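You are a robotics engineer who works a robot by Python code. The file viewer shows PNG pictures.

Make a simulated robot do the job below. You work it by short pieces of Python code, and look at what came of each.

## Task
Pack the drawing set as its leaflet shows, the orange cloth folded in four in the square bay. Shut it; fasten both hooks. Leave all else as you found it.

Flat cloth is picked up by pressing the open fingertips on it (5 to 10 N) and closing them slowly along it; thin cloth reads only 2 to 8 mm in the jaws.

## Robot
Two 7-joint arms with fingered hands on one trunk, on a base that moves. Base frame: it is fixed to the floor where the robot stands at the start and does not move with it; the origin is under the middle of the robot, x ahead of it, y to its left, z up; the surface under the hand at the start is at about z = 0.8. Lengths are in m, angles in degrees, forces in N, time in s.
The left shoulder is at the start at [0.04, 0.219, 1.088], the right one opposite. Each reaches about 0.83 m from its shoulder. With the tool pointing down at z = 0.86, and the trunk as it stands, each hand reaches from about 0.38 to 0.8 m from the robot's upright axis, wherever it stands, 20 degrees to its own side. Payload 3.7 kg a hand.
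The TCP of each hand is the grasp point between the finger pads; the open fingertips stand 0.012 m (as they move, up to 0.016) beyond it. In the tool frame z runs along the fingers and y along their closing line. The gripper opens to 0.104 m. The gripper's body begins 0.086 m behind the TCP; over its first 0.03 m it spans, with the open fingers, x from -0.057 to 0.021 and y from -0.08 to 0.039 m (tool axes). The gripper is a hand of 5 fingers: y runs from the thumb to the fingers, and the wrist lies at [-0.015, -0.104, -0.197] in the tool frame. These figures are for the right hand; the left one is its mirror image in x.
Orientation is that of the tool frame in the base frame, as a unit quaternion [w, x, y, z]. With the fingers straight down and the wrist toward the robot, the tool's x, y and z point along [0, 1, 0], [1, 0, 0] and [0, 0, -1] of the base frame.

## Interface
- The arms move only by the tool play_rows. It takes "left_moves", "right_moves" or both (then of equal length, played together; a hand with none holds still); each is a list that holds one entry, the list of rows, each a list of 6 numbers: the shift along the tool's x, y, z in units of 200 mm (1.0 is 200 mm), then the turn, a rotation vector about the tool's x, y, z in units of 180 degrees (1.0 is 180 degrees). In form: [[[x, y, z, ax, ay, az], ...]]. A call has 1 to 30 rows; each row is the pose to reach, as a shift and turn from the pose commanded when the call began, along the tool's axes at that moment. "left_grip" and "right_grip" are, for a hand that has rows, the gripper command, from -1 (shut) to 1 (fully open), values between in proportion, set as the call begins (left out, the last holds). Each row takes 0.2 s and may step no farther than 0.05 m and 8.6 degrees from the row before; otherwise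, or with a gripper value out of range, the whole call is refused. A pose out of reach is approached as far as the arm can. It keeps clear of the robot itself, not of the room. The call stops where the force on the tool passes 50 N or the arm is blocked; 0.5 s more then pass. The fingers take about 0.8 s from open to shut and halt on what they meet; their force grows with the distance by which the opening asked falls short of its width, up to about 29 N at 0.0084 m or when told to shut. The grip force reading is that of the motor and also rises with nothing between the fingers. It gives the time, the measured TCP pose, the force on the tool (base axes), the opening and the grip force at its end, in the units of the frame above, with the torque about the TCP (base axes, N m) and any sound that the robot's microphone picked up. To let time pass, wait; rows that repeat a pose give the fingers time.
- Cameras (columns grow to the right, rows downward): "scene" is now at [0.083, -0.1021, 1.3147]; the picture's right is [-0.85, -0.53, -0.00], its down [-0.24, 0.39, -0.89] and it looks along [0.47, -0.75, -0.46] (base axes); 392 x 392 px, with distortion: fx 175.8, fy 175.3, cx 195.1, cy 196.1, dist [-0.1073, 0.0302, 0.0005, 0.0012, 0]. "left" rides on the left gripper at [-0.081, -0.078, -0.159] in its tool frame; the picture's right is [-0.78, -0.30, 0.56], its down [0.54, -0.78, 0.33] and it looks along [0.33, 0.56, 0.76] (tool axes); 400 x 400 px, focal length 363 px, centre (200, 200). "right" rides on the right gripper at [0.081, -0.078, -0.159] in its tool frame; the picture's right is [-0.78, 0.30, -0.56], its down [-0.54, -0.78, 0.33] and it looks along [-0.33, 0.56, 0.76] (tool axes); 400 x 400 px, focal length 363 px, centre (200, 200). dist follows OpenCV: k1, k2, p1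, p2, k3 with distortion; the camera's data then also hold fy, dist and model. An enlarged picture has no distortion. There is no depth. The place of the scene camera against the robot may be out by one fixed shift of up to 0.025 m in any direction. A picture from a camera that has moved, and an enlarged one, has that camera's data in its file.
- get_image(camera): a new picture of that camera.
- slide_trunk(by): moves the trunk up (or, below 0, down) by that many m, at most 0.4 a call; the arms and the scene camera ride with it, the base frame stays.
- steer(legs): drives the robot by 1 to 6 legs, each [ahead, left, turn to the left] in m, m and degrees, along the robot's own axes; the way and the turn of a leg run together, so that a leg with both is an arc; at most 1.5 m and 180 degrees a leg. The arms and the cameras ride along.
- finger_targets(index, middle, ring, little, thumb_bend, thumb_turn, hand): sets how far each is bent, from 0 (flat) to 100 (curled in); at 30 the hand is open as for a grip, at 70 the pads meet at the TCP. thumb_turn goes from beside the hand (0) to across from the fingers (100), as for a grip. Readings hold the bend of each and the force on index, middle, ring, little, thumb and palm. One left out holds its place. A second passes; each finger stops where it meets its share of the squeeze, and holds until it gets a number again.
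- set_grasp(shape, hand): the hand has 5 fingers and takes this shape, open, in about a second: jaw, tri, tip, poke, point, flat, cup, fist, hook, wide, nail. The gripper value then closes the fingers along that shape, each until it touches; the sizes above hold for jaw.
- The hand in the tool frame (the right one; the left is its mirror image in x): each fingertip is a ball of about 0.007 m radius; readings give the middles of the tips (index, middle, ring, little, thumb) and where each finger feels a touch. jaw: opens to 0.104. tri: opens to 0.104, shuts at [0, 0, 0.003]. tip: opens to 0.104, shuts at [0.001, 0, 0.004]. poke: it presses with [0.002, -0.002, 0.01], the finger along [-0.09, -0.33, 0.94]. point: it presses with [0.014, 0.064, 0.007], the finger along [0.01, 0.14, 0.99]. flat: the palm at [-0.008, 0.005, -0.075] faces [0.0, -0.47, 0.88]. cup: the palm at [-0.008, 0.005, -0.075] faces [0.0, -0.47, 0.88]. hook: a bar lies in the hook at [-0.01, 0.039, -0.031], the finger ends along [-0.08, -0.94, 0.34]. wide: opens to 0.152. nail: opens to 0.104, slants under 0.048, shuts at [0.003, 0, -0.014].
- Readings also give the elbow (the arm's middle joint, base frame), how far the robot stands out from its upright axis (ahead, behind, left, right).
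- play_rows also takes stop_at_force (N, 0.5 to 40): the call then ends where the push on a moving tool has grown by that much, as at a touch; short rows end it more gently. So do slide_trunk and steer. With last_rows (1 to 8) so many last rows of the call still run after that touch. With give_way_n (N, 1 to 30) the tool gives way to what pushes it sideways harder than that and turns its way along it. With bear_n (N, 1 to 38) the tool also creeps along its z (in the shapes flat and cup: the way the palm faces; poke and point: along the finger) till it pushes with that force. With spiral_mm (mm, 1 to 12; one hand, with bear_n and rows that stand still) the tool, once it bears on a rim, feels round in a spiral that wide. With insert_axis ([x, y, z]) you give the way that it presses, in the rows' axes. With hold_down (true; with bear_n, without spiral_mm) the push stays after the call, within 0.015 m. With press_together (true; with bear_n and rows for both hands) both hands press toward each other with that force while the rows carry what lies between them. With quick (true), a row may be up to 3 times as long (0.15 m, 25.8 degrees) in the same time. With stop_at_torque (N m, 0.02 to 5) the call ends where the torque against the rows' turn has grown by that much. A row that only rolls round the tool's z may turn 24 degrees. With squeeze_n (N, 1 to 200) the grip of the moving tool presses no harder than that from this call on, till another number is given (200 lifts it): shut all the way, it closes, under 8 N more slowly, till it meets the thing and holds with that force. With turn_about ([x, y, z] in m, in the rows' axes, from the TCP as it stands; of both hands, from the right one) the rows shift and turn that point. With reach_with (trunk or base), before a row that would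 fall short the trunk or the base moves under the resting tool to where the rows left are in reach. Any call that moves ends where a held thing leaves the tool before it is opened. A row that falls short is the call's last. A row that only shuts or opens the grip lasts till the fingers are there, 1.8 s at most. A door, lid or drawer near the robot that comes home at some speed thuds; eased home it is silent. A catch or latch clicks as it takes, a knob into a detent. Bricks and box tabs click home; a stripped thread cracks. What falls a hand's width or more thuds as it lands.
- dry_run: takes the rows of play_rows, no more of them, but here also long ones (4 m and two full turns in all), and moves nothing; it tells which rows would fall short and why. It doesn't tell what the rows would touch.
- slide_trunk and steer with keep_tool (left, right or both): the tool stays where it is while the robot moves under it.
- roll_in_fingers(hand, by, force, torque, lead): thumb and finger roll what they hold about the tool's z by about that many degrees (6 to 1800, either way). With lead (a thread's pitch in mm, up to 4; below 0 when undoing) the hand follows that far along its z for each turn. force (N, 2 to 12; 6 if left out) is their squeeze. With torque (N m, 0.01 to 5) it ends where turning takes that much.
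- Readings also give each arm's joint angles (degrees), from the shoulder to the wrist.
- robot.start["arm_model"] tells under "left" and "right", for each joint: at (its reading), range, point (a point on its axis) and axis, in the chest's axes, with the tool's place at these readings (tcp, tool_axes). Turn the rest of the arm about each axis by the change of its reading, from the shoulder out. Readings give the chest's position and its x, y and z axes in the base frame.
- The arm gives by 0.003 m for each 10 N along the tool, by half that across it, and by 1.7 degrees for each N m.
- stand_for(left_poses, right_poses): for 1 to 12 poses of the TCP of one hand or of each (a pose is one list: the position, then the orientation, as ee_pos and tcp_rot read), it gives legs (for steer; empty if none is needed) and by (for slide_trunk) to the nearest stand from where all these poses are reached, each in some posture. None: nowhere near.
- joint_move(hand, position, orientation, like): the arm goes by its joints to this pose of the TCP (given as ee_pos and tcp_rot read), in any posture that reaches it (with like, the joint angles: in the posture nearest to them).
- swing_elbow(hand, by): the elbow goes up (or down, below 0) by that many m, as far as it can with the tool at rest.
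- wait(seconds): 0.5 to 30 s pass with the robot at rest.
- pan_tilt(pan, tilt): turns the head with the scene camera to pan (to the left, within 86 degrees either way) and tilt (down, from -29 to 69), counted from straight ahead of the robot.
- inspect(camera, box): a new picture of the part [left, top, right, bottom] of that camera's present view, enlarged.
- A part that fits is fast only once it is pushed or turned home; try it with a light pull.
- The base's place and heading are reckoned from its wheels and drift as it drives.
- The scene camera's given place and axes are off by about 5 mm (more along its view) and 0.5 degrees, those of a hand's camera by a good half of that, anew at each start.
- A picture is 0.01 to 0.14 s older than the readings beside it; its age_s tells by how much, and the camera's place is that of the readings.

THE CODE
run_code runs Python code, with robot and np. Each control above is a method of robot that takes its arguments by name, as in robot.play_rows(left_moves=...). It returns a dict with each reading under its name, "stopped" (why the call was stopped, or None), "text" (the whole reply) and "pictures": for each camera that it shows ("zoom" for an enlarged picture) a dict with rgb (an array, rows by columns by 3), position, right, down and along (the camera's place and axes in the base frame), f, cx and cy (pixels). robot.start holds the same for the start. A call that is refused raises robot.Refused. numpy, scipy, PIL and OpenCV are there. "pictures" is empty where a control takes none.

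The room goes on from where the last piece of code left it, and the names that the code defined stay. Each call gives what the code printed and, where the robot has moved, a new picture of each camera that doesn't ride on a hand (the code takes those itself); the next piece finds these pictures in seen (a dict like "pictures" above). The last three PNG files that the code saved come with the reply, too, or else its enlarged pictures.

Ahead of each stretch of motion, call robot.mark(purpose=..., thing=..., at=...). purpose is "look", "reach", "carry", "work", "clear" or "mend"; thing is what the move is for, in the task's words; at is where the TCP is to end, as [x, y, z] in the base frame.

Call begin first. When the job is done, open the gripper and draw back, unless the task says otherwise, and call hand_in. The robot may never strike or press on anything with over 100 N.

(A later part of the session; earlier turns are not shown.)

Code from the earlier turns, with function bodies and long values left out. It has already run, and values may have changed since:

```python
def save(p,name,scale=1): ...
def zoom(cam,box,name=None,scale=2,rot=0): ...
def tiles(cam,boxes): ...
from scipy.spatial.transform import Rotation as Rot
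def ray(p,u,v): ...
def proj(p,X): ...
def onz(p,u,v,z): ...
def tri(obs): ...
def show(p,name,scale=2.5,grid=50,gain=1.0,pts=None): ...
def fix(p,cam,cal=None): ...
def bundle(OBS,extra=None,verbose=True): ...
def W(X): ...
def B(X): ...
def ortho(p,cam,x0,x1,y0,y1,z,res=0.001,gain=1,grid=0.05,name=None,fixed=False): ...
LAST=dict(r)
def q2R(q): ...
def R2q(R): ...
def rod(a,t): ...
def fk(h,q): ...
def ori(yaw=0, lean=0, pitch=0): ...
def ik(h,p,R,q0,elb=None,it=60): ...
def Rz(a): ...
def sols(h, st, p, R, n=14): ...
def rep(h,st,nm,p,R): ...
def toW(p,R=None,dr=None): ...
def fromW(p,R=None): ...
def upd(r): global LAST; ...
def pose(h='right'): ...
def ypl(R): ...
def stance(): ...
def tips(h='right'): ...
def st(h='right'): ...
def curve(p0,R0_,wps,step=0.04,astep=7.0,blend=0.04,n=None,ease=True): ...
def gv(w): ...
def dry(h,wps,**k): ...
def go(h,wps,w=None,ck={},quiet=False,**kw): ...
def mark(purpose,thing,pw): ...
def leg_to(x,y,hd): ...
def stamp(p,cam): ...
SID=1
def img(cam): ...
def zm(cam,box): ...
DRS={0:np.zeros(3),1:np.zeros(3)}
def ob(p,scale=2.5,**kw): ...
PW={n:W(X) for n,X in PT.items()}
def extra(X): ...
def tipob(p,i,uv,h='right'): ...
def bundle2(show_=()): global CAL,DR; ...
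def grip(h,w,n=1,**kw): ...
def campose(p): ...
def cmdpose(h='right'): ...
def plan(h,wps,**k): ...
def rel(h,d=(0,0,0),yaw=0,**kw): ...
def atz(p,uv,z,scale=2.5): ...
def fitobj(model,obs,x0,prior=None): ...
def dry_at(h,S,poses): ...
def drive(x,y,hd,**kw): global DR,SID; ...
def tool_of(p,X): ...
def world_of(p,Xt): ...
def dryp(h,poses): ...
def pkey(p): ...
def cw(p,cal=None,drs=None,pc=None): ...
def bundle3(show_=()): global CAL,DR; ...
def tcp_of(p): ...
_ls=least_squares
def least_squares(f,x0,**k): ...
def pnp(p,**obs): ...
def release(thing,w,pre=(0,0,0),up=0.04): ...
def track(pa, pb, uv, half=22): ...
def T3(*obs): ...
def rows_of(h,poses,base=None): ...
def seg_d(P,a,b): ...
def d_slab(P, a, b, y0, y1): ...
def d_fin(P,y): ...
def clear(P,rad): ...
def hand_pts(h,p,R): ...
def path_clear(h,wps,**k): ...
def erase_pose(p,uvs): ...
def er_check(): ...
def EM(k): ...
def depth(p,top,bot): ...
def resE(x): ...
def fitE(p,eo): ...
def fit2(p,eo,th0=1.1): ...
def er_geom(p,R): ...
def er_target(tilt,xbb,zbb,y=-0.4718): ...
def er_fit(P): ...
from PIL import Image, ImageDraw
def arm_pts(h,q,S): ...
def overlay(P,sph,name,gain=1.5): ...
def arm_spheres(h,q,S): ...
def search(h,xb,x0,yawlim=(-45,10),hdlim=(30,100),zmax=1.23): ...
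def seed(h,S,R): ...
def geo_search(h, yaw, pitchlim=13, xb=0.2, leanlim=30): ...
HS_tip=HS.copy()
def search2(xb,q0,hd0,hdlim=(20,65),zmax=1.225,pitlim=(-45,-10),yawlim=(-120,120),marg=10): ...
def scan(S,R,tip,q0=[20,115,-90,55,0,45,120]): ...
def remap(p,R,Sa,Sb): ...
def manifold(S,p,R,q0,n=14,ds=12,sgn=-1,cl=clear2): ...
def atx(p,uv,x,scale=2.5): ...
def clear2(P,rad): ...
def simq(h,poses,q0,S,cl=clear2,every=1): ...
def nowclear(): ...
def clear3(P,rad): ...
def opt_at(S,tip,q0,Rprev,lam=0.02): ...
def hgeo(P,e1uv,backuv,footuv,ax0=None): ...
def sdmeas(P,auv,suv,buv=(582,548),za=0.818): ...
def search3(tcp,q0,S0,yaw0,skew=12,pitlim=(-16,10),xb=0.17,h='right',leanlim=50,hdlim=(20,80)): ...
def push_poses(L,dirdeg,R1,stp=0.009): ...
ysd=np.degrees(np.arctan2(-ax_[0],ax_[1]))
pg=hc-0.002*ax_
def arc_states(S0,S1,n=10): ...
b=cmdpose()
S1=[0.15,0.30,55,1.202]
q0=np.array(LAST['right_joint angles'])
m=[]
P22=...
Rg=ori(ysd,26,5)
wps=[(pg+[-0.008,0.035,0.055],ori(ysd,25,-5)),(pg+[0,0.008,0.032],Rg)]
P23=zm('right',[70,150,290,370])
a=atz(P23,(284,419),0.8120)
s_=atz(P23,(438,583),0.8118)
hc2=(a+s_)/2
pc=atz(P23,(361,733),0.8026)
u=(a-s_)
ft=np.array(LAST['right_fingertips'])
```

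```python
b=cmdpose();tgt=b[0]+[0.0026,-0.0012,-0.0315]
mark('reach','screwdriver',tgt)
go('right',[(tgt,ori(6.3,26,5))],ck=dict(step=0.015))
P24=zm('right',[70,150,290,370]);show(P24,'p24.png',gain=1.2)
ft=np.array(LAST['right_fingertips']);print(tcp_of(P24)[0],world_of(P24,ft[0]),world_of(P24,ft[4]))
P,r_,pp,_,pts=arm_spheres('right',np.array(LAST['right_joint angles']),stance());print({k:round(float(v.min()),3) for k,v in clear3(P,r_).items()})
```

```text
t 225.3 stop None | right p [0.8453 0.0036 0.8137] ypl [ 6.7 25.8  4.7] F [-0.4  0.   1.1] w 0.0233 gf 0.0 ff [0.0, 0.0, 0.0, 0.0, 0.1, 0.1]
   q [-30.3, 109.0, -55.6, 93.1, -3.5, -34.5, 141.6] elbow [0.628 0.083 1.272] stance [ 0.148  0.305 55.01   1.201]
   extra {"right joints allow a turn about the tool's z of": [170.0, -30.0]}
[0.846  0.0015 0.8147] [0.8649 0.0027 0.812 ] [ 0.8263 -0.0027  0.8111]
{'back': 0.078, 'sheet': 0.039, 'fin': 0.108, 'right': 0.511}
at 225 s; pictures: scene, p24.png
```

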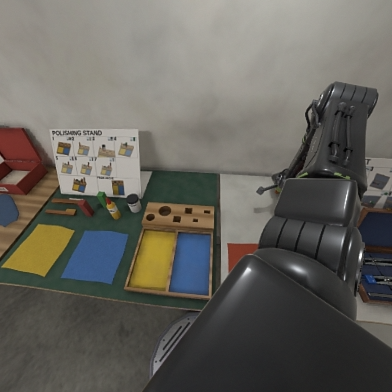

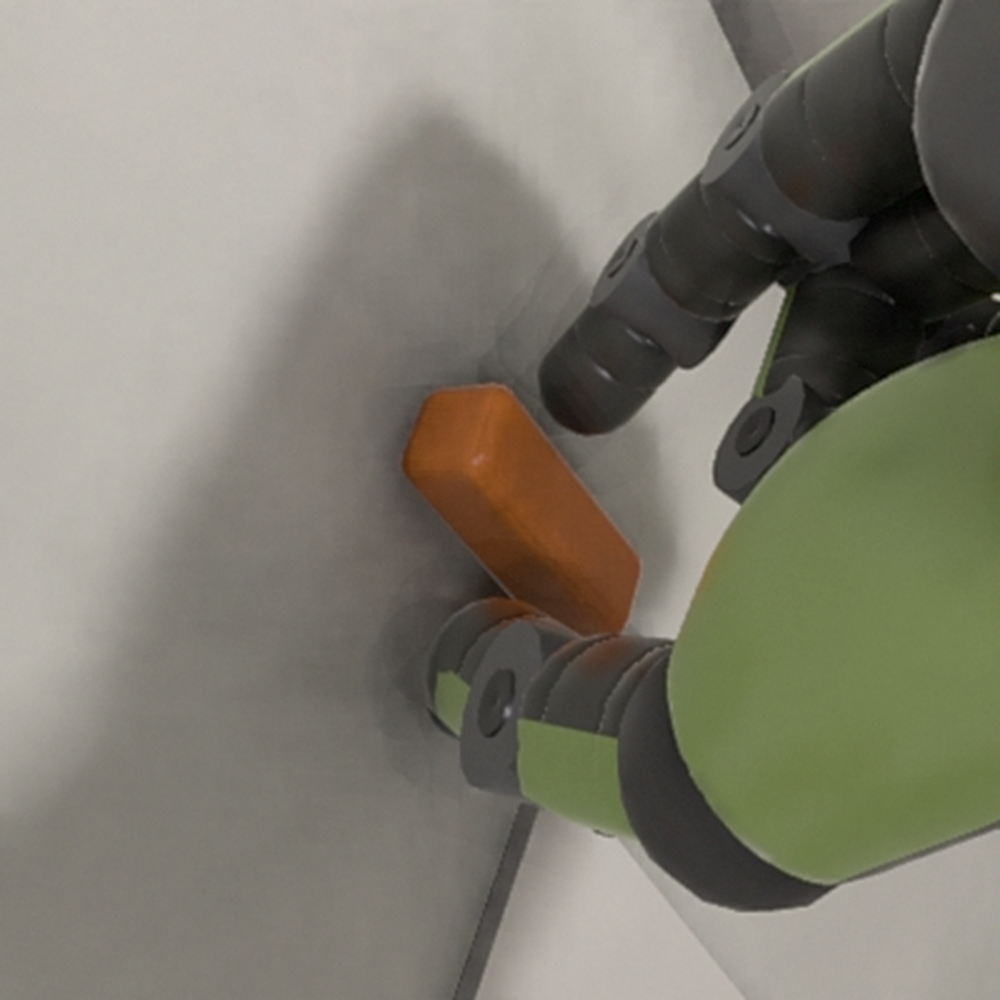

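```python
a=atz(P24,(491,421),0.8120);print(a,'tri',T3((P23,(284,419),2.5),(P24,(491,421),2.5)),T3((P23,(207,460),2.5),(P24,(402,466),2.5)),T3((P23,(445,548),2.5),(P24,(639,563),2.5)))
print('plate edge',atz(P24,(537,810),0.8026),atz(P24,(690,925),0.8026),'foot',atz(P24,(402,466),0.8015))
for i in range(3):
    Q=zm('right',[70,150,290,370]);print(tcp_of(Q)[0])
print(cmdpose()[0])
```

```text
[0.8456 0.0174 0.812 ] tri (array([0.8397, 0.0227, 0.8172]), [0.0005, 0.0005]) (array([0.8362, 0.0203, 0.8054]), [0.0004, 0.0004]) (array([ 0.8485, -0.013 ,  0.8166]), [0.0002, 0.0002])
plate edge [ 0.8241 -0.0294  0.8026] [ 0.8325 -0.0734  0.8026] foot [0.8401 0.0167 0.8015]
[0.846  0.0015 0.8147]
[0.846  0.0015 0.8147]
[0.846  0.0015 0.8147]
[0.8473 0.0022 0.8145]
at 225 s; pictures: scene, 1823_zoom.png, 1824_zoom.png, 1825_zoom.png
```

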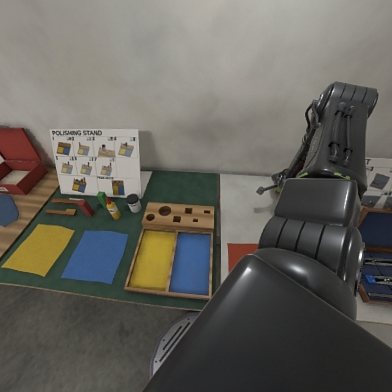

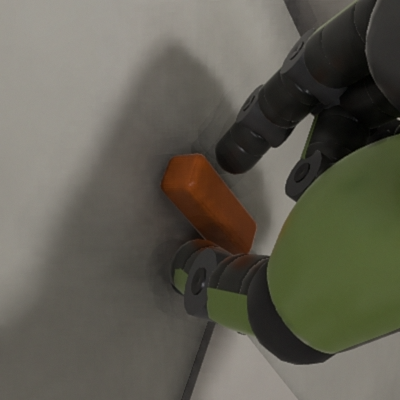

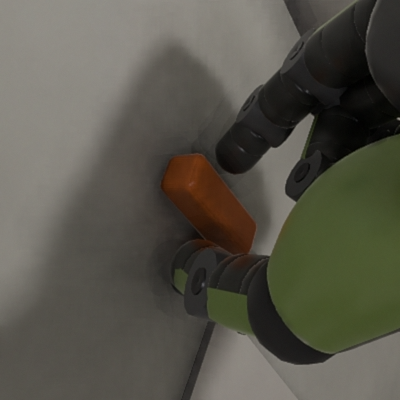

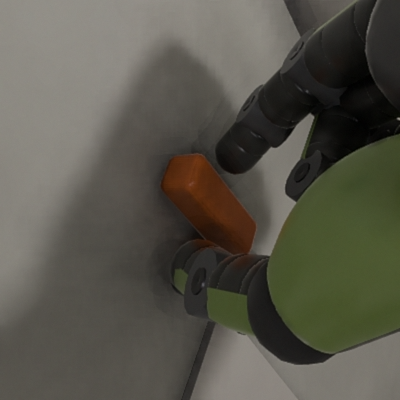

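```python
b=cmdpose();tgt=b[0]+[0.0008,-0.0022,-0.0012]
mark('reach','screwdriver',tgt)
r=upd(robot.play_rows(right_moves=[rows_of('right',[(tgt,b[1])]*4,b)],right_grip=-1,squeeze_n=5));st()
P25=zm('right',[70,150,290,370]);show(P25,'p25.png',gain=1.3)
ft=np.array(LAST['right_fingertips']);print(tcp_of(P25)[0],world_of(P25,ft[0]),world_of(P25,ft[4]),ft[[0,4]])
```

```text
t 226.6 stop None | right p [0.8482 0.0002 0.8136] ypl [ 6.7 25.8  4.7] F [-1.4 -0.2  2.3] w 0.0068 gf 4.2 ff [5.1, 0.1, 0.0, 0.0, 7.4, 0.0]
   q [-30.2, 108.6, -55.8, 92.3, -3.9, -34.0, 141.7] elbow [0.632 0.08  1.269] stance [ 0.148  0.305 55.01   1.201]
   extra {'left_mean force': [-0.2, 0.09, -0.16], 'right_mean force': [-0.65, -0.02, 2.49], 'right_touch': [[0.0015, 0.0058, 0.0041], None, None, None, [0.0001, -0.0107, 0.0061]], "right joints allow a turn about the tool's z of": [170.0, -30.0]}
[ 0.847  -0.0004  0.8129] [ 0.8574 -0.0001  0.8095] [ 0.8333 -0.0047  0.8094] [[ 0.0007  0.0101  0.0043]
 [-0.0008 -0.0144  0.0032]]
at 227 s; pictures: scene, p25.png
```

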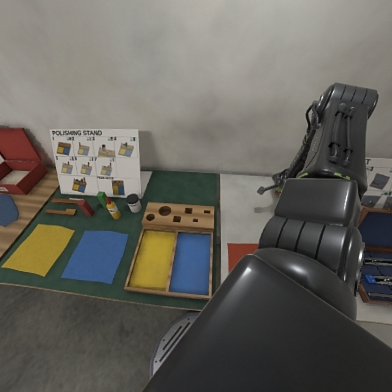

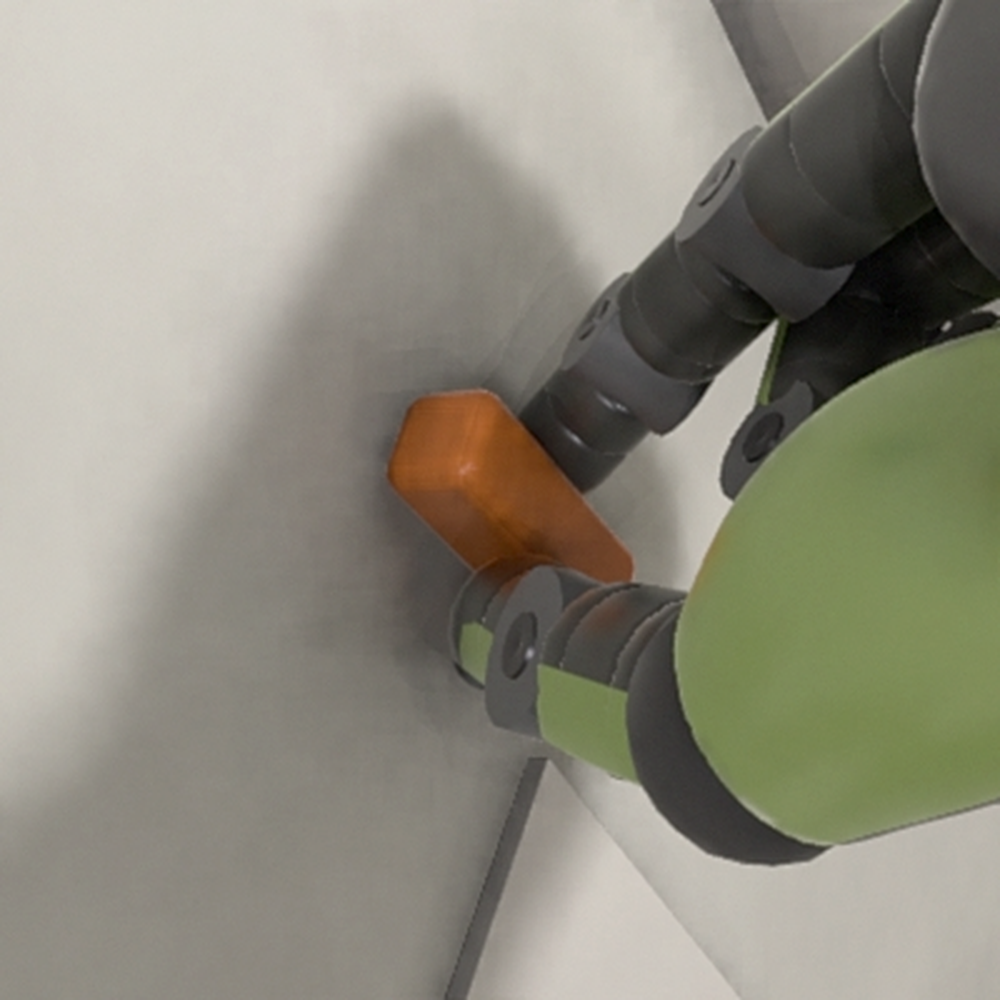

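```python
F25=dict(TL=((477,428),0.8120),FF=((388,470),0.8015),BR=((632,562),0.8112),TBL=((492,393),0.8115),BBL=((410,402),0.8015))
for n,(uv,z) in F25.items(): print(n,atz(P25,uv,z))
print('plate',atz(P25,(547,758),0.8026))
for S in [(-0.02,0.12,15,1.2),(-0.05,0.14,10,1.15)]:
    print(S)
    for h,nm,p,R in [('right','slot',[0.537,-0.428,0.833],ori(0,26,15)),('right','cloth',[0.475,0.09,0.81],ori(0,-23,0)),('left','cloth',[0.475,0.226,0.81],ori(0,23,0)),
                     ('right','lay',[0.42,0.09,0.82],ori(0,-23,20)),('left','lay',[0.42,0.226,0.82],ori(0,23,20)),('right','fold2',[0.46,0.158,0.81],ori(90,0,0)),('right','bay',[0.44,-0.44,0.83],ori(0,15,20)),('right','lip',[0.62,-0.34,0.995],ori(0,0,10))]:
        Z=sols(h,S,np.array(p),R);print('  ',h,nm,len(Z),[(z[0],z[3]) for z in Z])
```

```text
TL [0.8423 0.0189 0.812 ]
FF [0.8375 0.0182 0.8015]
BR [ 0.8528 -0.0183  0.8112]
TBL [0.8479 0.0186 0.8115]
BBL [0.8462 0.0199 0.8015]
plate [ 0.8298 -0.0271  0.8026]
(-0.02, 0.12, 15, 1.2)
   right slot 9 [(0, 42), (15, 48), (30, 55), (45, 55), (60, 49), (75, 43), (90, 37), (105, 31), (120, 29)]
   right cloth 9 [(0, 23), (15, 32), (30, 32), (45, 32), (60, 32), (75, 32), (90, 32), (105, 32), (120, 13)]
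   left cloth 9 [(0, 17), (15, 26), (30, 34), (45, 41), (60, 46), (75, 49), (90, 47), (105, 32), (120, 18)]
   right lay 9 [(0, 20), (15, 20), (30, 20), (45, 20), (60, 20), (75, 20), (90, 20), (105, 20), (120, 6)]
   left lay 9 [(0, 24), (15, 34), (30, 35), (45, 35), (60, 35), (75, 35), (90, 35), (105, 24), (120, 11)]
   right fold2 9 [(0, 18), (15, 25), (30, 34), (45, 43), (60, 53), (75, 55), (90, 55), (105, 36), (120, 19)]
   right bay 8 [(0, 39), (15, 42), (30, 47), (45, 41), (60, 31), (75, 22), (90, 11), (105, 0)]
   right lip 9 [(0, 28), (15, 33), (30, 39), (45, 47), (60, 55), (75, 64), (90, 61), (105, 0), (120, 40)]
(-0.05, 0.14, 10, 1.15)
   right slot 9 [(0, 48), (15, 55), (30, 62), (45, 65), (60, 65), (75, 65), (90, 65), (105, 65), (120, 13)]
   right cloth 9 [(0, 23), (15, 34), (30, 35), (45, 35), (60, 35), (75, 35), (90, 35), (105, 34), (120, 14)]
   left cloth 9 [(0, 16), (15, 26), (30, 35), (45, 42), (60, 48), (75, 51), (90, 50), (105, 34), (120, 20)]
   right lay 9 [(0, 18), (15, 18), (30, 18), (45, 18), (60, 18), (75, 18), (90, 18), (105, 18), (120, 9)]
   left lay 9 [(0, 22), (15, 31), (30, 31), (45, 31), (60, 31), (75, 31), (90, 31), (105, 27), (120, 13)]
   right fold2 9 [(0, 13), (15, 20), (30, 28), (45, 37), (60, 47), (75, 56), (90, 55), (105, 38), (120, 21)]
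   right bay 7 [(0, 44), (15, 51), (30, 55), (45, 49), (60, 40), (75, 29), (90, 17)]
   right lip 9 [(0, 32), (15, 35), (30, 41), (45, 47), (60, 54), (75, 61), (90, 53), (105, 19), (120, 0)]
at 227 s; pictures: none, as the robot has not moved
```

```python
S2=np.array([-0.05,0.14,10,1.202])
pA,RA=remap([0.31,-0.33,0.95],ori(-22,26,10),S2,stance());print(pA,ypl(RA))
b=cmdpose()
wps=[(b[0]+[0,0.004,0.035],None),(b[0]+[-0.03,0.08,0.08],None),(pA,RA)]
ps=curve(*b,wps);q1=simq('right',ps,np.array(LAST['right_joint angles']),stance(),cl=clear3,every=3)
m=[]
for S in arc_states(stance(),S2):
    P,r_,pp,_,_=arm_spheres('right',q1,S);m.append(min(v.min() for v in clear(P,r_).values()))
print(np.round(m,3))
mark('carry','screwdriver',[0.537,-0.428,0.833])
if dry('right',wps): go('right',wps)
P26=zm('right',[70,150,290,370]);show(P26,'p26.png',gain=1.3)
```

```text
[0.7349 0.2275 0.9493] [23.0105 26.     10.    ]
0 err 0.0000 tcp [0.848 0.003 0.833] [-30. 111. -57.  93.  -3. -33. 143.] elb [0.628 0.088 1.285] {'back': (0.072, 2), 'sheet': (0.039, 15), 'fin': (0.108, 5), 'right': (0.511, 10)}
3 err 0.0000 tcp [0.818 0.078 0.891] [-30. 127. -53. 112.   7. -39. 141.] elb [0.62  0.142 1.35 ] {'back': (0.103, 2), 'sheet': (0.1, 13), 'fin': (0.178, 10), 'right': (0.587, 10)}
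6 err 0.0000 tcp [0.77  0.166 0.926] [-28. 135. -47. 129.   6. -51. 139.] elb [0.603 0.17  1.387] {'back': (0.156, 1), 'sheet': (0.176, 10), 'fin': (0.26, 10), 'right': (0.641, 25)}
9 err 0.0000 tcp [0.735 0.227 0.949] [-28. 140. -40. 139.   7. -58. 137.] elb [0.592 0.191 1.405] {'back': (0.194, 1), 'sheet': (0.236, 5), 'fin': (0.321, 5), 'right': (0.662, 25)}
[0.192 0.17  0.113 0.064 0.053 0.068 0.036 0.072 0.123 0.178 0.175]
10 rows: every row is in reach
t 229.2 stop None | right p [0.7341 0.2295 0.9486] ypl [23.1 25.9  9.9] F [ 0.4 -0.3 -1. ] w 0.005 gf 3.0 ff [3.6, 0.0, 0.0, 0.0, 3.6, 0.0]
   q [-20.3, 133.8, -40.6, 140.0, 9.5, -60.5, 126.9] elbow [0.593 0.147 1.394] stance [ 0.148  0.305 55.01   1.201]
   extra {'right_touch': [[0.0014, 0.0059, 0.0036], None, None, None, [-0.0002, -0.0074, 0.0044]], "right joints allow a turn about the tool's z of": [80.0, -350.0]}
at 229 s; pictures: scene, p26.png
```

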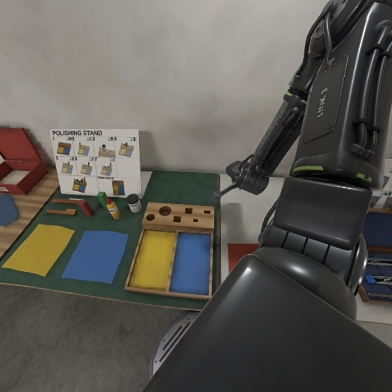

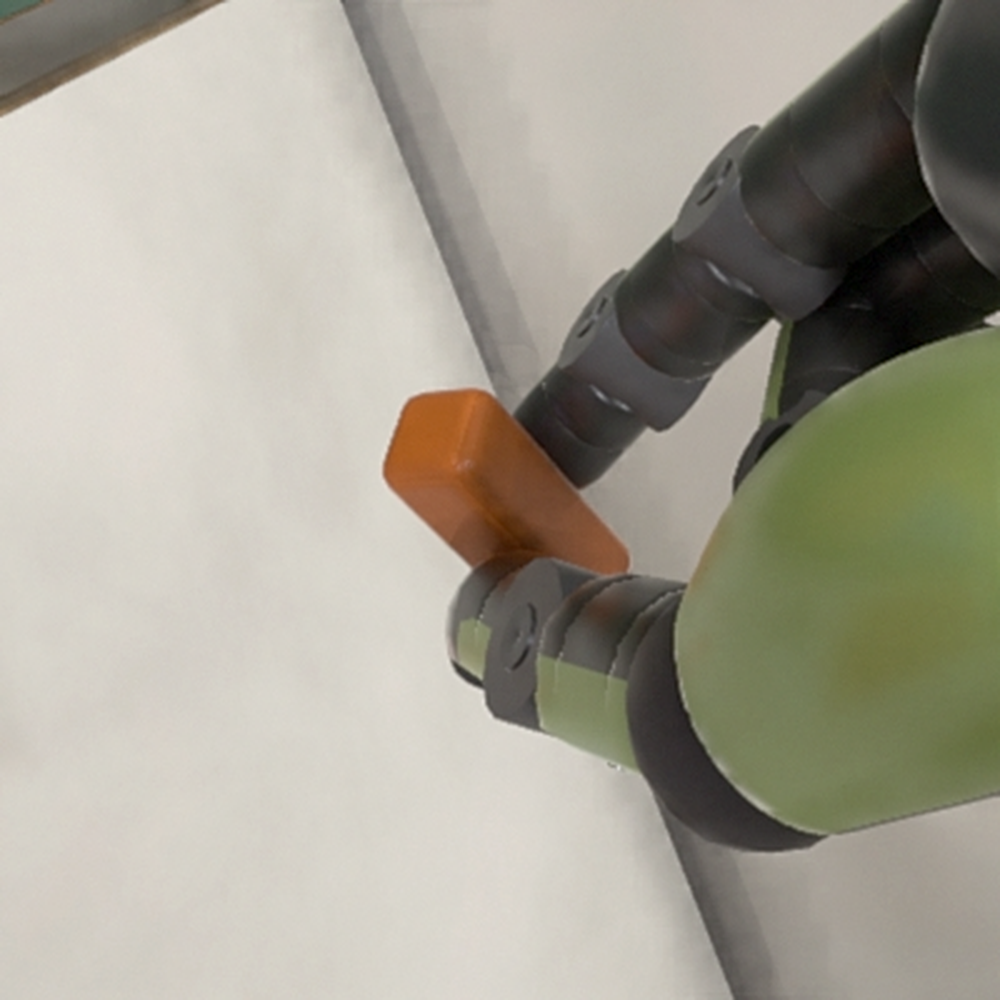

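```python
S2=np.array([-0.06,0.14,10,1.202]);q1=np.array(LAST['right_joint angles']);m=[]
for S in arc_states(stance(),S2,30):
    P,r_,pp,_,_=arm_spheres('right',q1,S);m.append(min(v.min() for v in clear(P,r_).values()))
print(np.round(m,3))
if min(m)>0.028:
    drive(*S2[:3])
    r=upd(robot.pan_tilt(pan=-22,tilt=48))
    S7=img('scene');show(S7,'s7.png')
    P27=img('right');show(P27,'p27.png',gain=1.3)
```

```text
[0.197 0.203 0.193 0.171 0.151 0.133 0.117 0.101 0.083 0.069 0.06  0.056 0.061 0.072 0.084 0.07  0.057 0.047 0.045 0.052 0.067 0.083 0.1   0.117
 0.135 0.153 0.172 0.191 0.2   0.191 0.179]
t 231.8 stop None | right p [ 0.3043 -0.3292  0.9477] ypl [-20.8  26.2   9.7] F [-0.5  0.7 -0.4] w 0.005 gf 3.2 ff [3.5, 0.1, 0.1, 0.0, 3.4, 0.0]
   q [-20.5, 134.0, -40.3, 139.9, 9.8, -60.5, 126.7] elbow [ 0.15  -0.291  1.394] stance [-0.062  0.133 11.01   1.202]
   extra {'right_touch': [[0.001, 0.0059, 0.0044], None, None, None, [-0.0001, -0.0068, 0.0045]]}
at 233 s; pictures: scene, s7.png, p27.png
```

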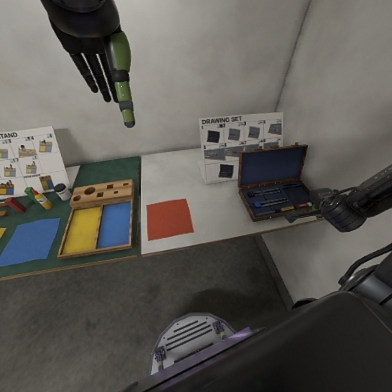

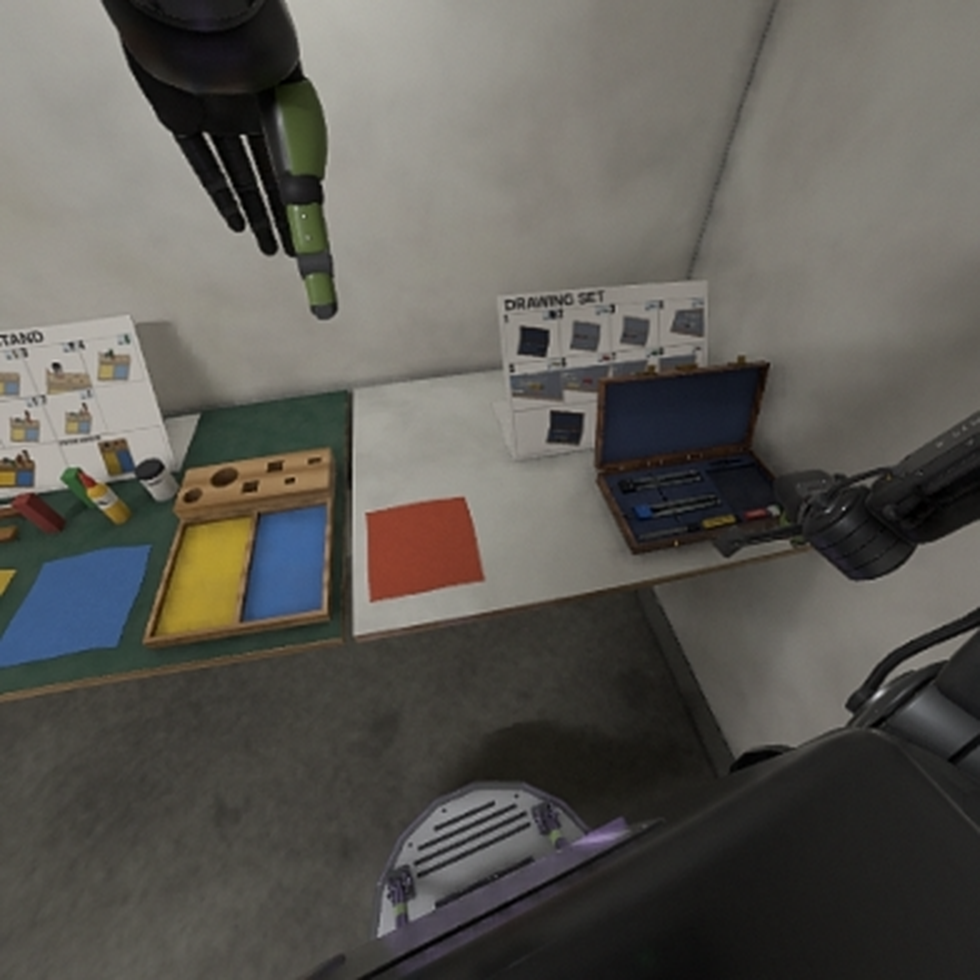

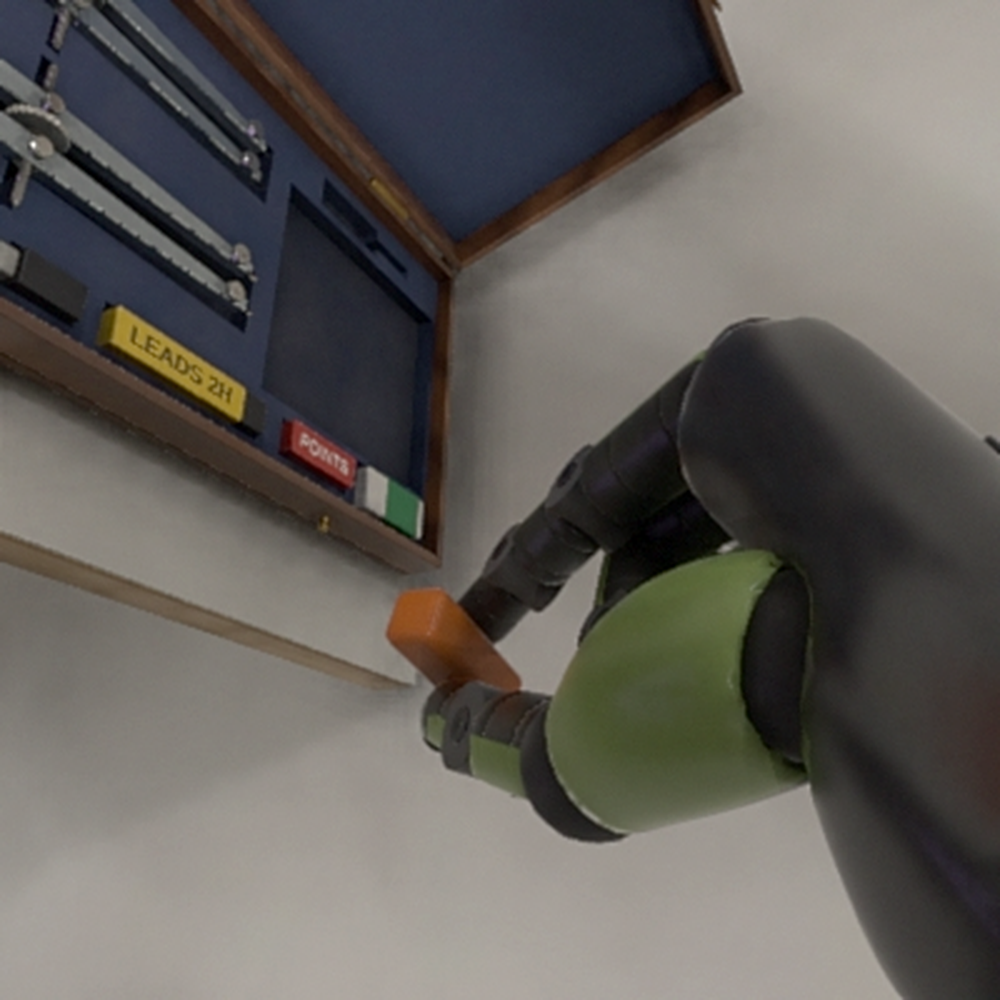

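```python
S8=zm('scene',[235,160,315,240]);show(S8,'s8.png',gain=1.8)
S9=zm('scene',[135,185,205,255]);show(S9,'s9.png',gain=1.0)
P28=zm('right',[60,50,200,190]);show(P28,'p28.png',gain=2.2)
```

```text
at 233 s; pictures: s8.png, s9.png, p28.png
```

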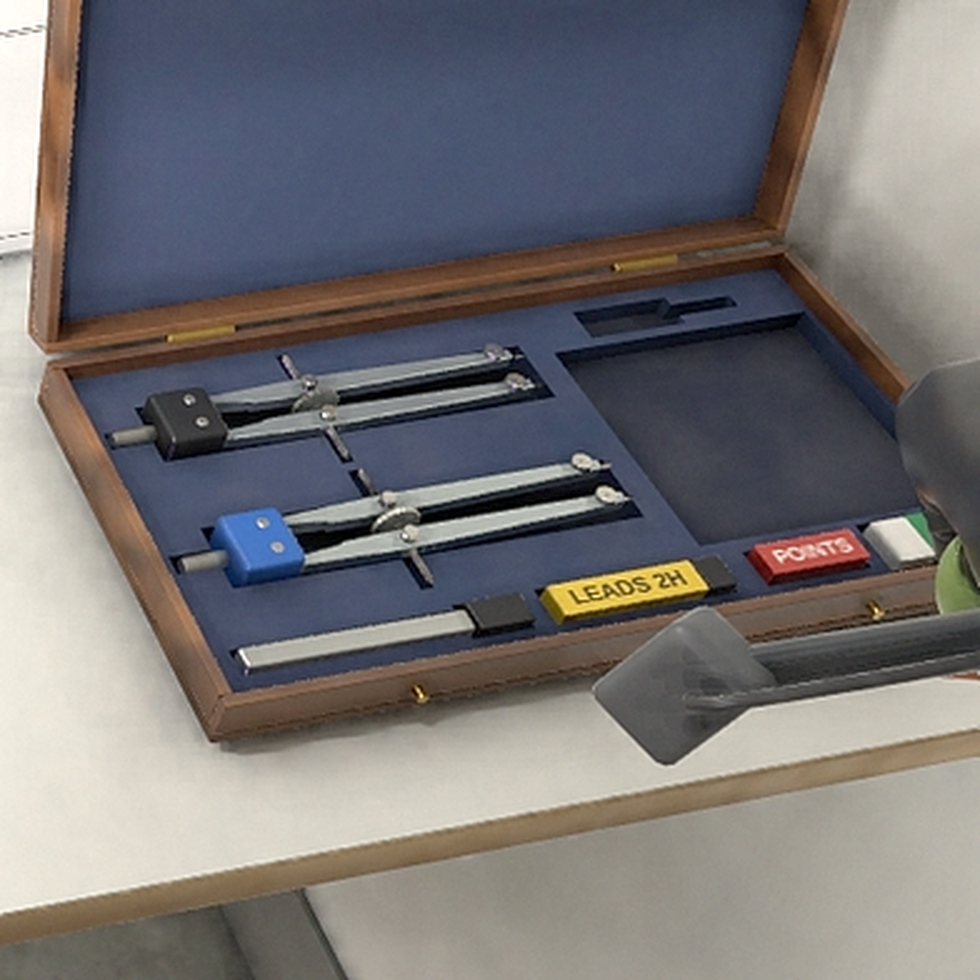

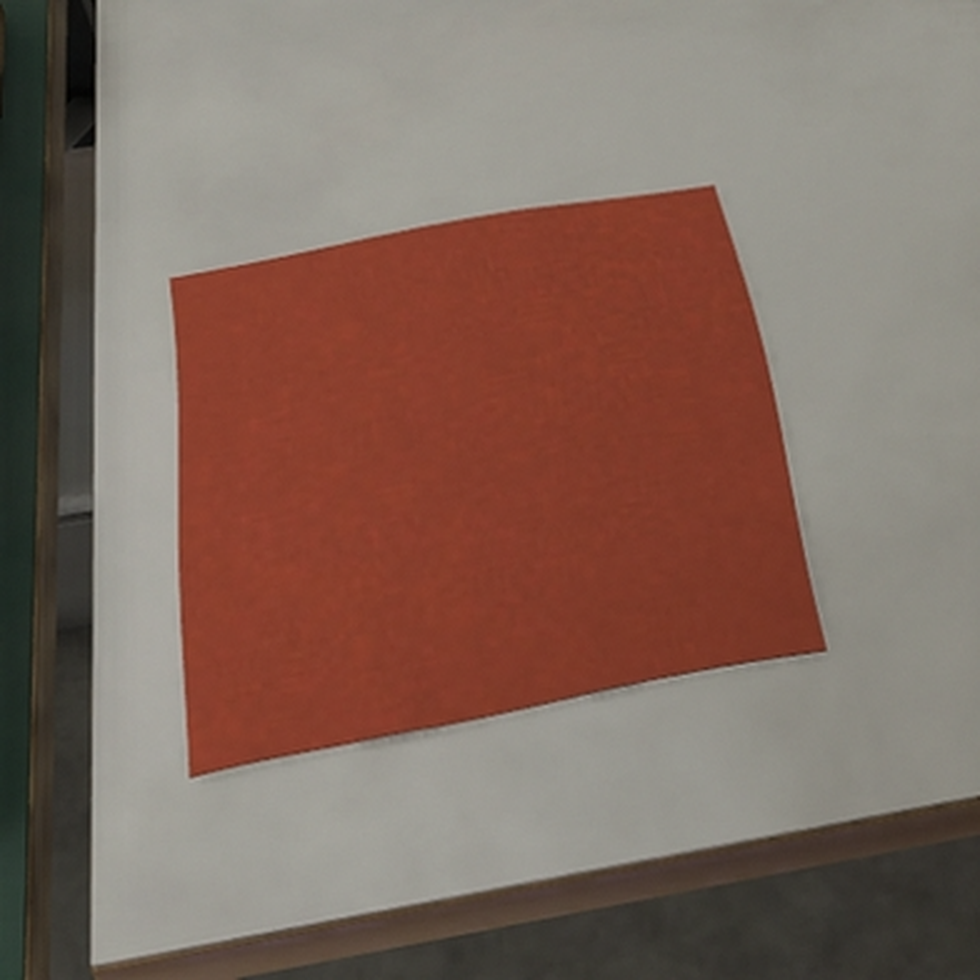

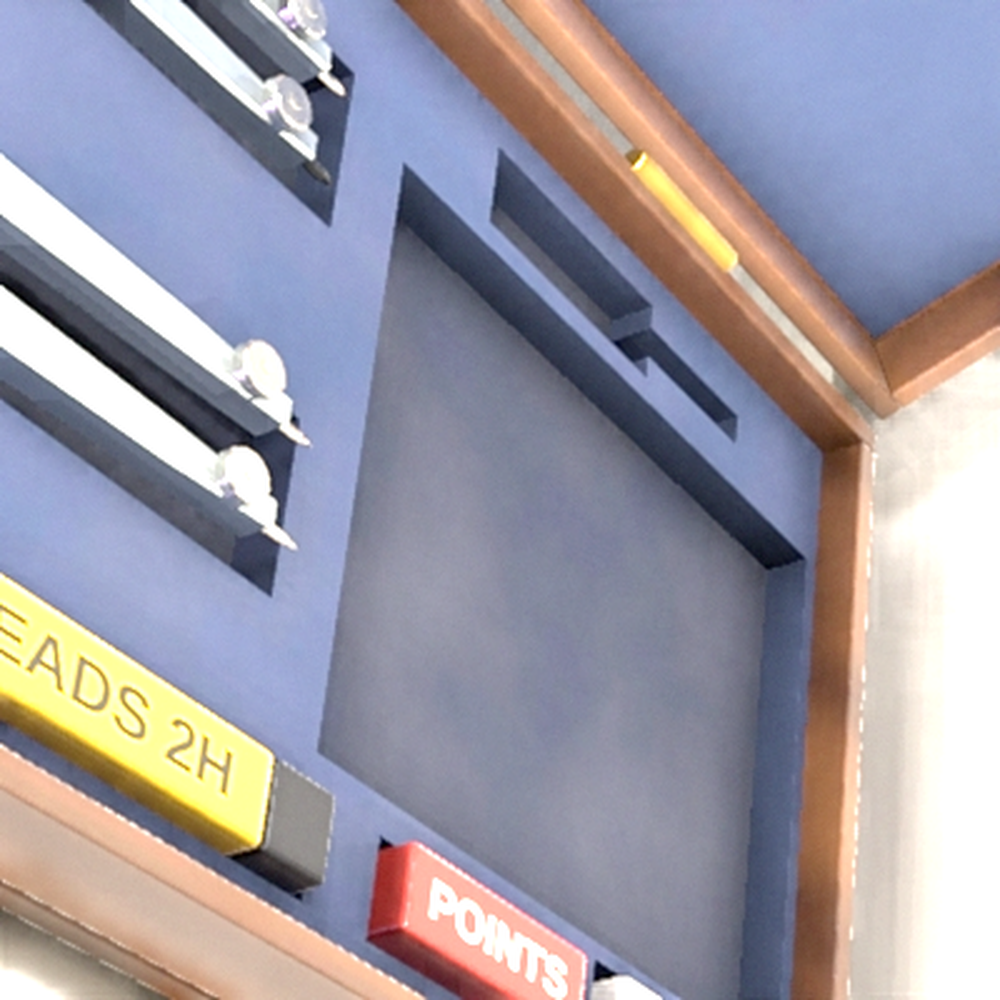

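```python
ob(S8,bay_bl=(554,352),bay_br=(804,312),bay_fl=(698,545),sd_bl=(573,311),sd_fl=(590,337),s1_fr=(555,396),s2_fr=(642,515),s1_bl=(135,407),s2_bl=(202,529),pin1=(421,698),pin2=(879,614))
ob(S9,cl_bl=(170,278),cl_br=(715,185),cl_fl=(190,777))
ob(P28,bay_bl=(403,163),bay_br=(805,557),bay_fl=(317,749),sd_bl=(499,148),sd_fl=(490,220),s1_br=(354,74),s1_fr=(331,226),s2_fr=(272,597),pts_bl=(383,837),er_bl=(596,961))
print(SID,len(DRS))
bundle3(('bay_bl','bay_br','bay_fl','sd_bl','sd_fl','cl_bl','cl_br','cl_fl','pin1','pin2'))
for n,uv in dict(sd_br=(651,305),sd_fr=(646,373),sd_tb=(738,416),sd_tf=(735,441)).items(): PW[n]=atz(P28,uv,0.8142);print(n,PW[n])
PW['cl_fr']=atz(S9,(826,650),0.8006);print(PW['cl_fr'],stance())
P29=zm('right',[140,215,230,305]);show(P29,'p29.png',gain=1.8)
```

```text
8 9
rms 0.47 worst [(2.9, 'pts_fr', 'right', 2), (2.1, 'pt_b', 'scene', 0), (2.0, 'pts_bl', 'right', 2), (2.0, 'bay_br', 'scene', 1), (1.9, 'sd_bl', 'scene', 0)]
scene [-0.0022 -0.     -0.0025] [-0.2432 -0.5439 -0.2433] [0.0008 0.0097 0.0111]
left [-0.0008 -0.0008  0.0052] [ 0.122  -0.0443 -0.0018] []
right [-0.0002  0.0029 -0.003 ] [-0.1561  0.053  -0.0088] []
DR [ 0.0009  0.005  -0.9552]
bay_bl [ 0.5242 -0.3861  0.8143] | bay_br [ 0.5242 -0.4992  0.8144] | bay_fl [ 0.4216 -0.3862  0.8144] | sd_bl [ 0.544  -0.406   0.8143] | sd_fl [ 0.529  -0.4057  0.8144] | cl_bl [0.5624 0.2484 0.801 ] | cl_br [0.5656 0.07   0.801 ] | cl_fl [0.384  0.2456 0.801 ] | pin1 [ 0.3807 -0.2525  0.8127] | pin2 [ 0.3805 -0.4329  0.8131] | 
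sd_br [ 0.5442 -0.4477  0.8142]
sd_fr [ 0.5298 -0.4481  0.8142]
sd_tb [ 0.5399 -0.4753  0.8142]
sd_tf [ 0.5341 -0.475   0.8142]
[0.3879 0.0677 0.8006] [-0.0664  0.1362 10.1948  1.2027]
at 233 s; pictures: p29.png
```

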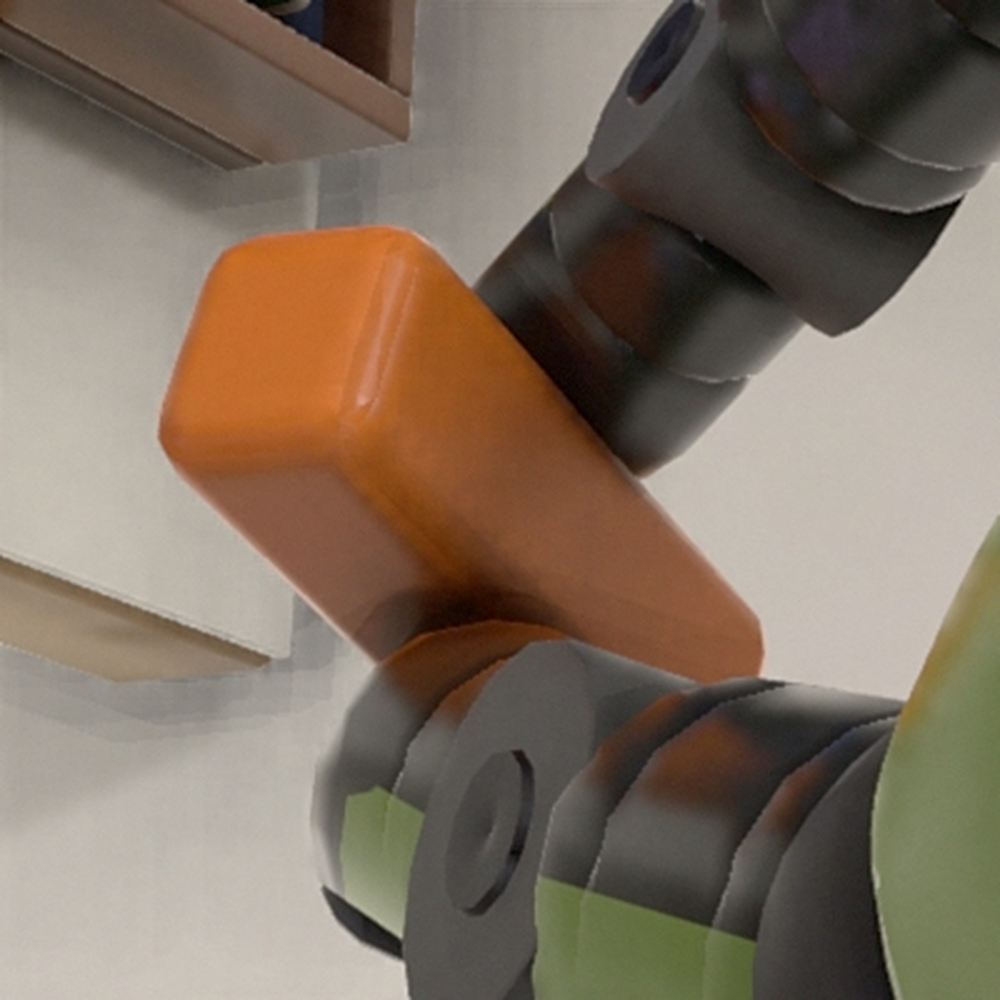

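```python
import cv2
from scipy.spatial import ConvexHull
_u=np.array([[np.cos(a)*np.cos(e),np.sin(a)*np.cos(e),np.sin(e)] for a in np.linspace(0,np.pi/2,5) for e in np.linspace(0,np.pi/2,5)])
def rbox(hw,hl,hh,r):
    return np.vstack([(np.array([hw-r,hl-r,hh-r])+_u*r)*s for s in [(a,b,c) for a in (1,-1) for b in (1,-1) for c in (1,-1)]])
def outline(P,excl=(),scale=2.5):
    im=cv2.resize(P['rgb'].astype(np.float32),None,fx=scale,fy=scale,interpolation=cv2.INTER_CUBIC)
    sc=(im[...,0]-im[...,2])/(im[...,0]+im[...,2]+1)
    m=((sc>0.2)&(im[...,0]>im[...,1]*1.25)).astype('uint8');m=cv2.morphologyEx(m,cv2.MORPH_OPEN,np.ones((5,5),'uint8'))
    return m
def pts_of(P,seed,keep):
    m=outline(P);n,l=cv2.connectedComponents(m);c=max(cv2.findContours((l==l[seed[1],seed[0]]).astype('uint8'),cv2.RETR_EXTERNAL,cv2.CHAIN_APPROX_NONE)[0],key=len)[:,0,:].astype(float)+0.5
    return np.array([p for p in c[::5] if keep(*p)])
def sd_res(q,c,M,pts,B):
    uv=np.array([proj(q,X) for X in (B@M.T+c)]) if False else np.array(proj(q,B@M.T+c))
    E=ConvexHull(uv).equations;return (pts/2.5@E[:,:2].T+E[:,2]).max(1)
o23=pts_of(P23,(330,500),lambda u,v:u<455)
o24=pts_of(P24,(500,480),lambda u,v:v<585 and not(u<560 and v>570))
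o25=pts_of(P25,(480,470),lambda u,v:v<548 or (u>612 and v<572))
def fitflat(P,pts,c0,B=None):
    def res(x):
        Bx=rbox(*x[3:7]) if B is None else B
        hh=x[5] if B is None else B[:,2].max()
        r=sd_res(cw(P),np.array([x[0],x[1],0.8002+hh+x[7]]),Rz(x[2]*1000),pts,Bx)/0.5
        return np.r_[r,(x[3:7]-[0.006,0.019,0.006,0.002])/0.0003,x[7]/0.0008]
    s=_ls(res,np.r_[c0,0.0063,0.006,0.019,0.006,0.002,0],x_scale=0.001,loss='soft_l1');print((s.x*1000).round(2),'rms %.2f'%np.sqrt(np.mean(s.fun**2)));return s.x
x=fitflat(P23,o23,[0.8457,-0.001]);x=fitflat(P24,o24,[0.847,-0.001]);x25=fitflat(P25,o25,[0.845,0.0])
```

```text
[840.28  -8.16   5.11   6.32  19.56   6.43   2.45   0.5 ] rms 0.51
[841.94  -8.99   4.56   6.3   19.66   6.23   2.22   0.64] rms 0.58
[839.2   -6.9    5.86   6.45  19.02   6.73   2.79   0.31] rms 1.47
at 233 s; pictures: none, as the robot has not moved
```

```python
BX=rbox(0.0062,0.0194,0.0062,0.0022)
def drawfit(P,c,M,pts,name,gain=1.5):
    im=np.clip(cv2.resize(P['rgb'],None,fx=2.5,fy=2.5,interpolation=cv2.INTER_CUBIC)*gain,0,255).astype('uint8').copy()
    uv=np.array(proj(cw(P),BX@M.T+c))*2.5;hl=uv[ConvexHull(uv).vertices].round().astype(np.int32);cv2.polylines(im,[hl],True,(0,255,255),1)
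    for p in pts: cv2.circle(im,tuple(int(x) for x in p),1,(255,255,0),-1)
    Image.fromarray(im).save(name)
o25=pts_of(P25,(480,470),lambda u,v:(v<540) or (u>612 and v<570))
x25=fitflat(P25,o25,x25[:2],BX);c25=np.array([x25[0],x25[1],0.8064+x25[7]]);M25=Rz(x25[2]*1000)
drawfit(P25,c25,M25,o25,'f25.png')
tp,tR=tcp_of(P25);SC_t=tR.T@(c25-tp);SR_t=tR.T@M25;print('in tool',SC_t)
def sd_fit(P,pts,draw=None):
    tp,tR=tcp_of(P);c0_=tp+tR@SC_t;M0=tR@SR_t;q=cw(P)
    def un(x): return c0_+M0@x[:3],M0@Rot.from_rotvec(x[3:]).as_matrix()
    def res(x): return np.r_[x[:3]/0.0007,x[3:]/np.radians([4,4,2.5]),sd_res(q,*un(x),pts,BX)*q['f']**0*1/(q['f']*0.0008)]
    s=_ls(res,np.zeros(6),x_scale=0.001,loss='soft_l1');c,M=un(s.x)
    print('shift',(s.x[:3]*1000).round(1),np.degrees(s.x[3:]).round(1),'rms %.2f'%np.sqrt(np.mean(s.fun[6:]**2)),'centre',c,'euler',Rot.from_matrix(M).as_euler('xyz',degrees=True).round(1))
    if draw: drawfit(P,c,M,pts,draw)
    return c,M
K29=lambda u,v:(v<590 and not(400<u<690 and v>560)) or (u<360 and v<640) or (u>740 and v<670)
o29=pts_of(P29,(300,350),K29);c,M=sd_fit(P29,o29,'f29.png')
tp,tR=tcp_of(P29);SC2=tR.T@(c-tp);SR2=tR.T@M;print(SC2,np.array(LAST['right_fingertips'])[[0,4]])
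ft=np.array(LAST['right_fingertips']);print('tips in handle frame',SR2.T@(ft[0]-SC2),SR2.T@(ft[4]-SC2))
```

```text
[837.    -4.92   6.37   6.    19.     6.     2.     3.16] rms 1.75
in tool [ 0.0052 -0.005   0.0009]
shift [-29.5  32.6  29.1] [ -6.3   4.3 -46.1] rms 13.43 centre [ 0.2691 -0.2875  0.9697] euler [ -4.2  -2.1 -65.6]
[ 0.0217 -0.0314 -0.0416] [[ 0.002   0.0105  0.0047]
 [-0.0021 -0.0136  0.0028]]
tips in handle frame [ 0.0584  0.0109 -0.0275] [ 0.0442 -0.009  -0.0286]
at 233 s; pictures: f25.png, f29.png
```

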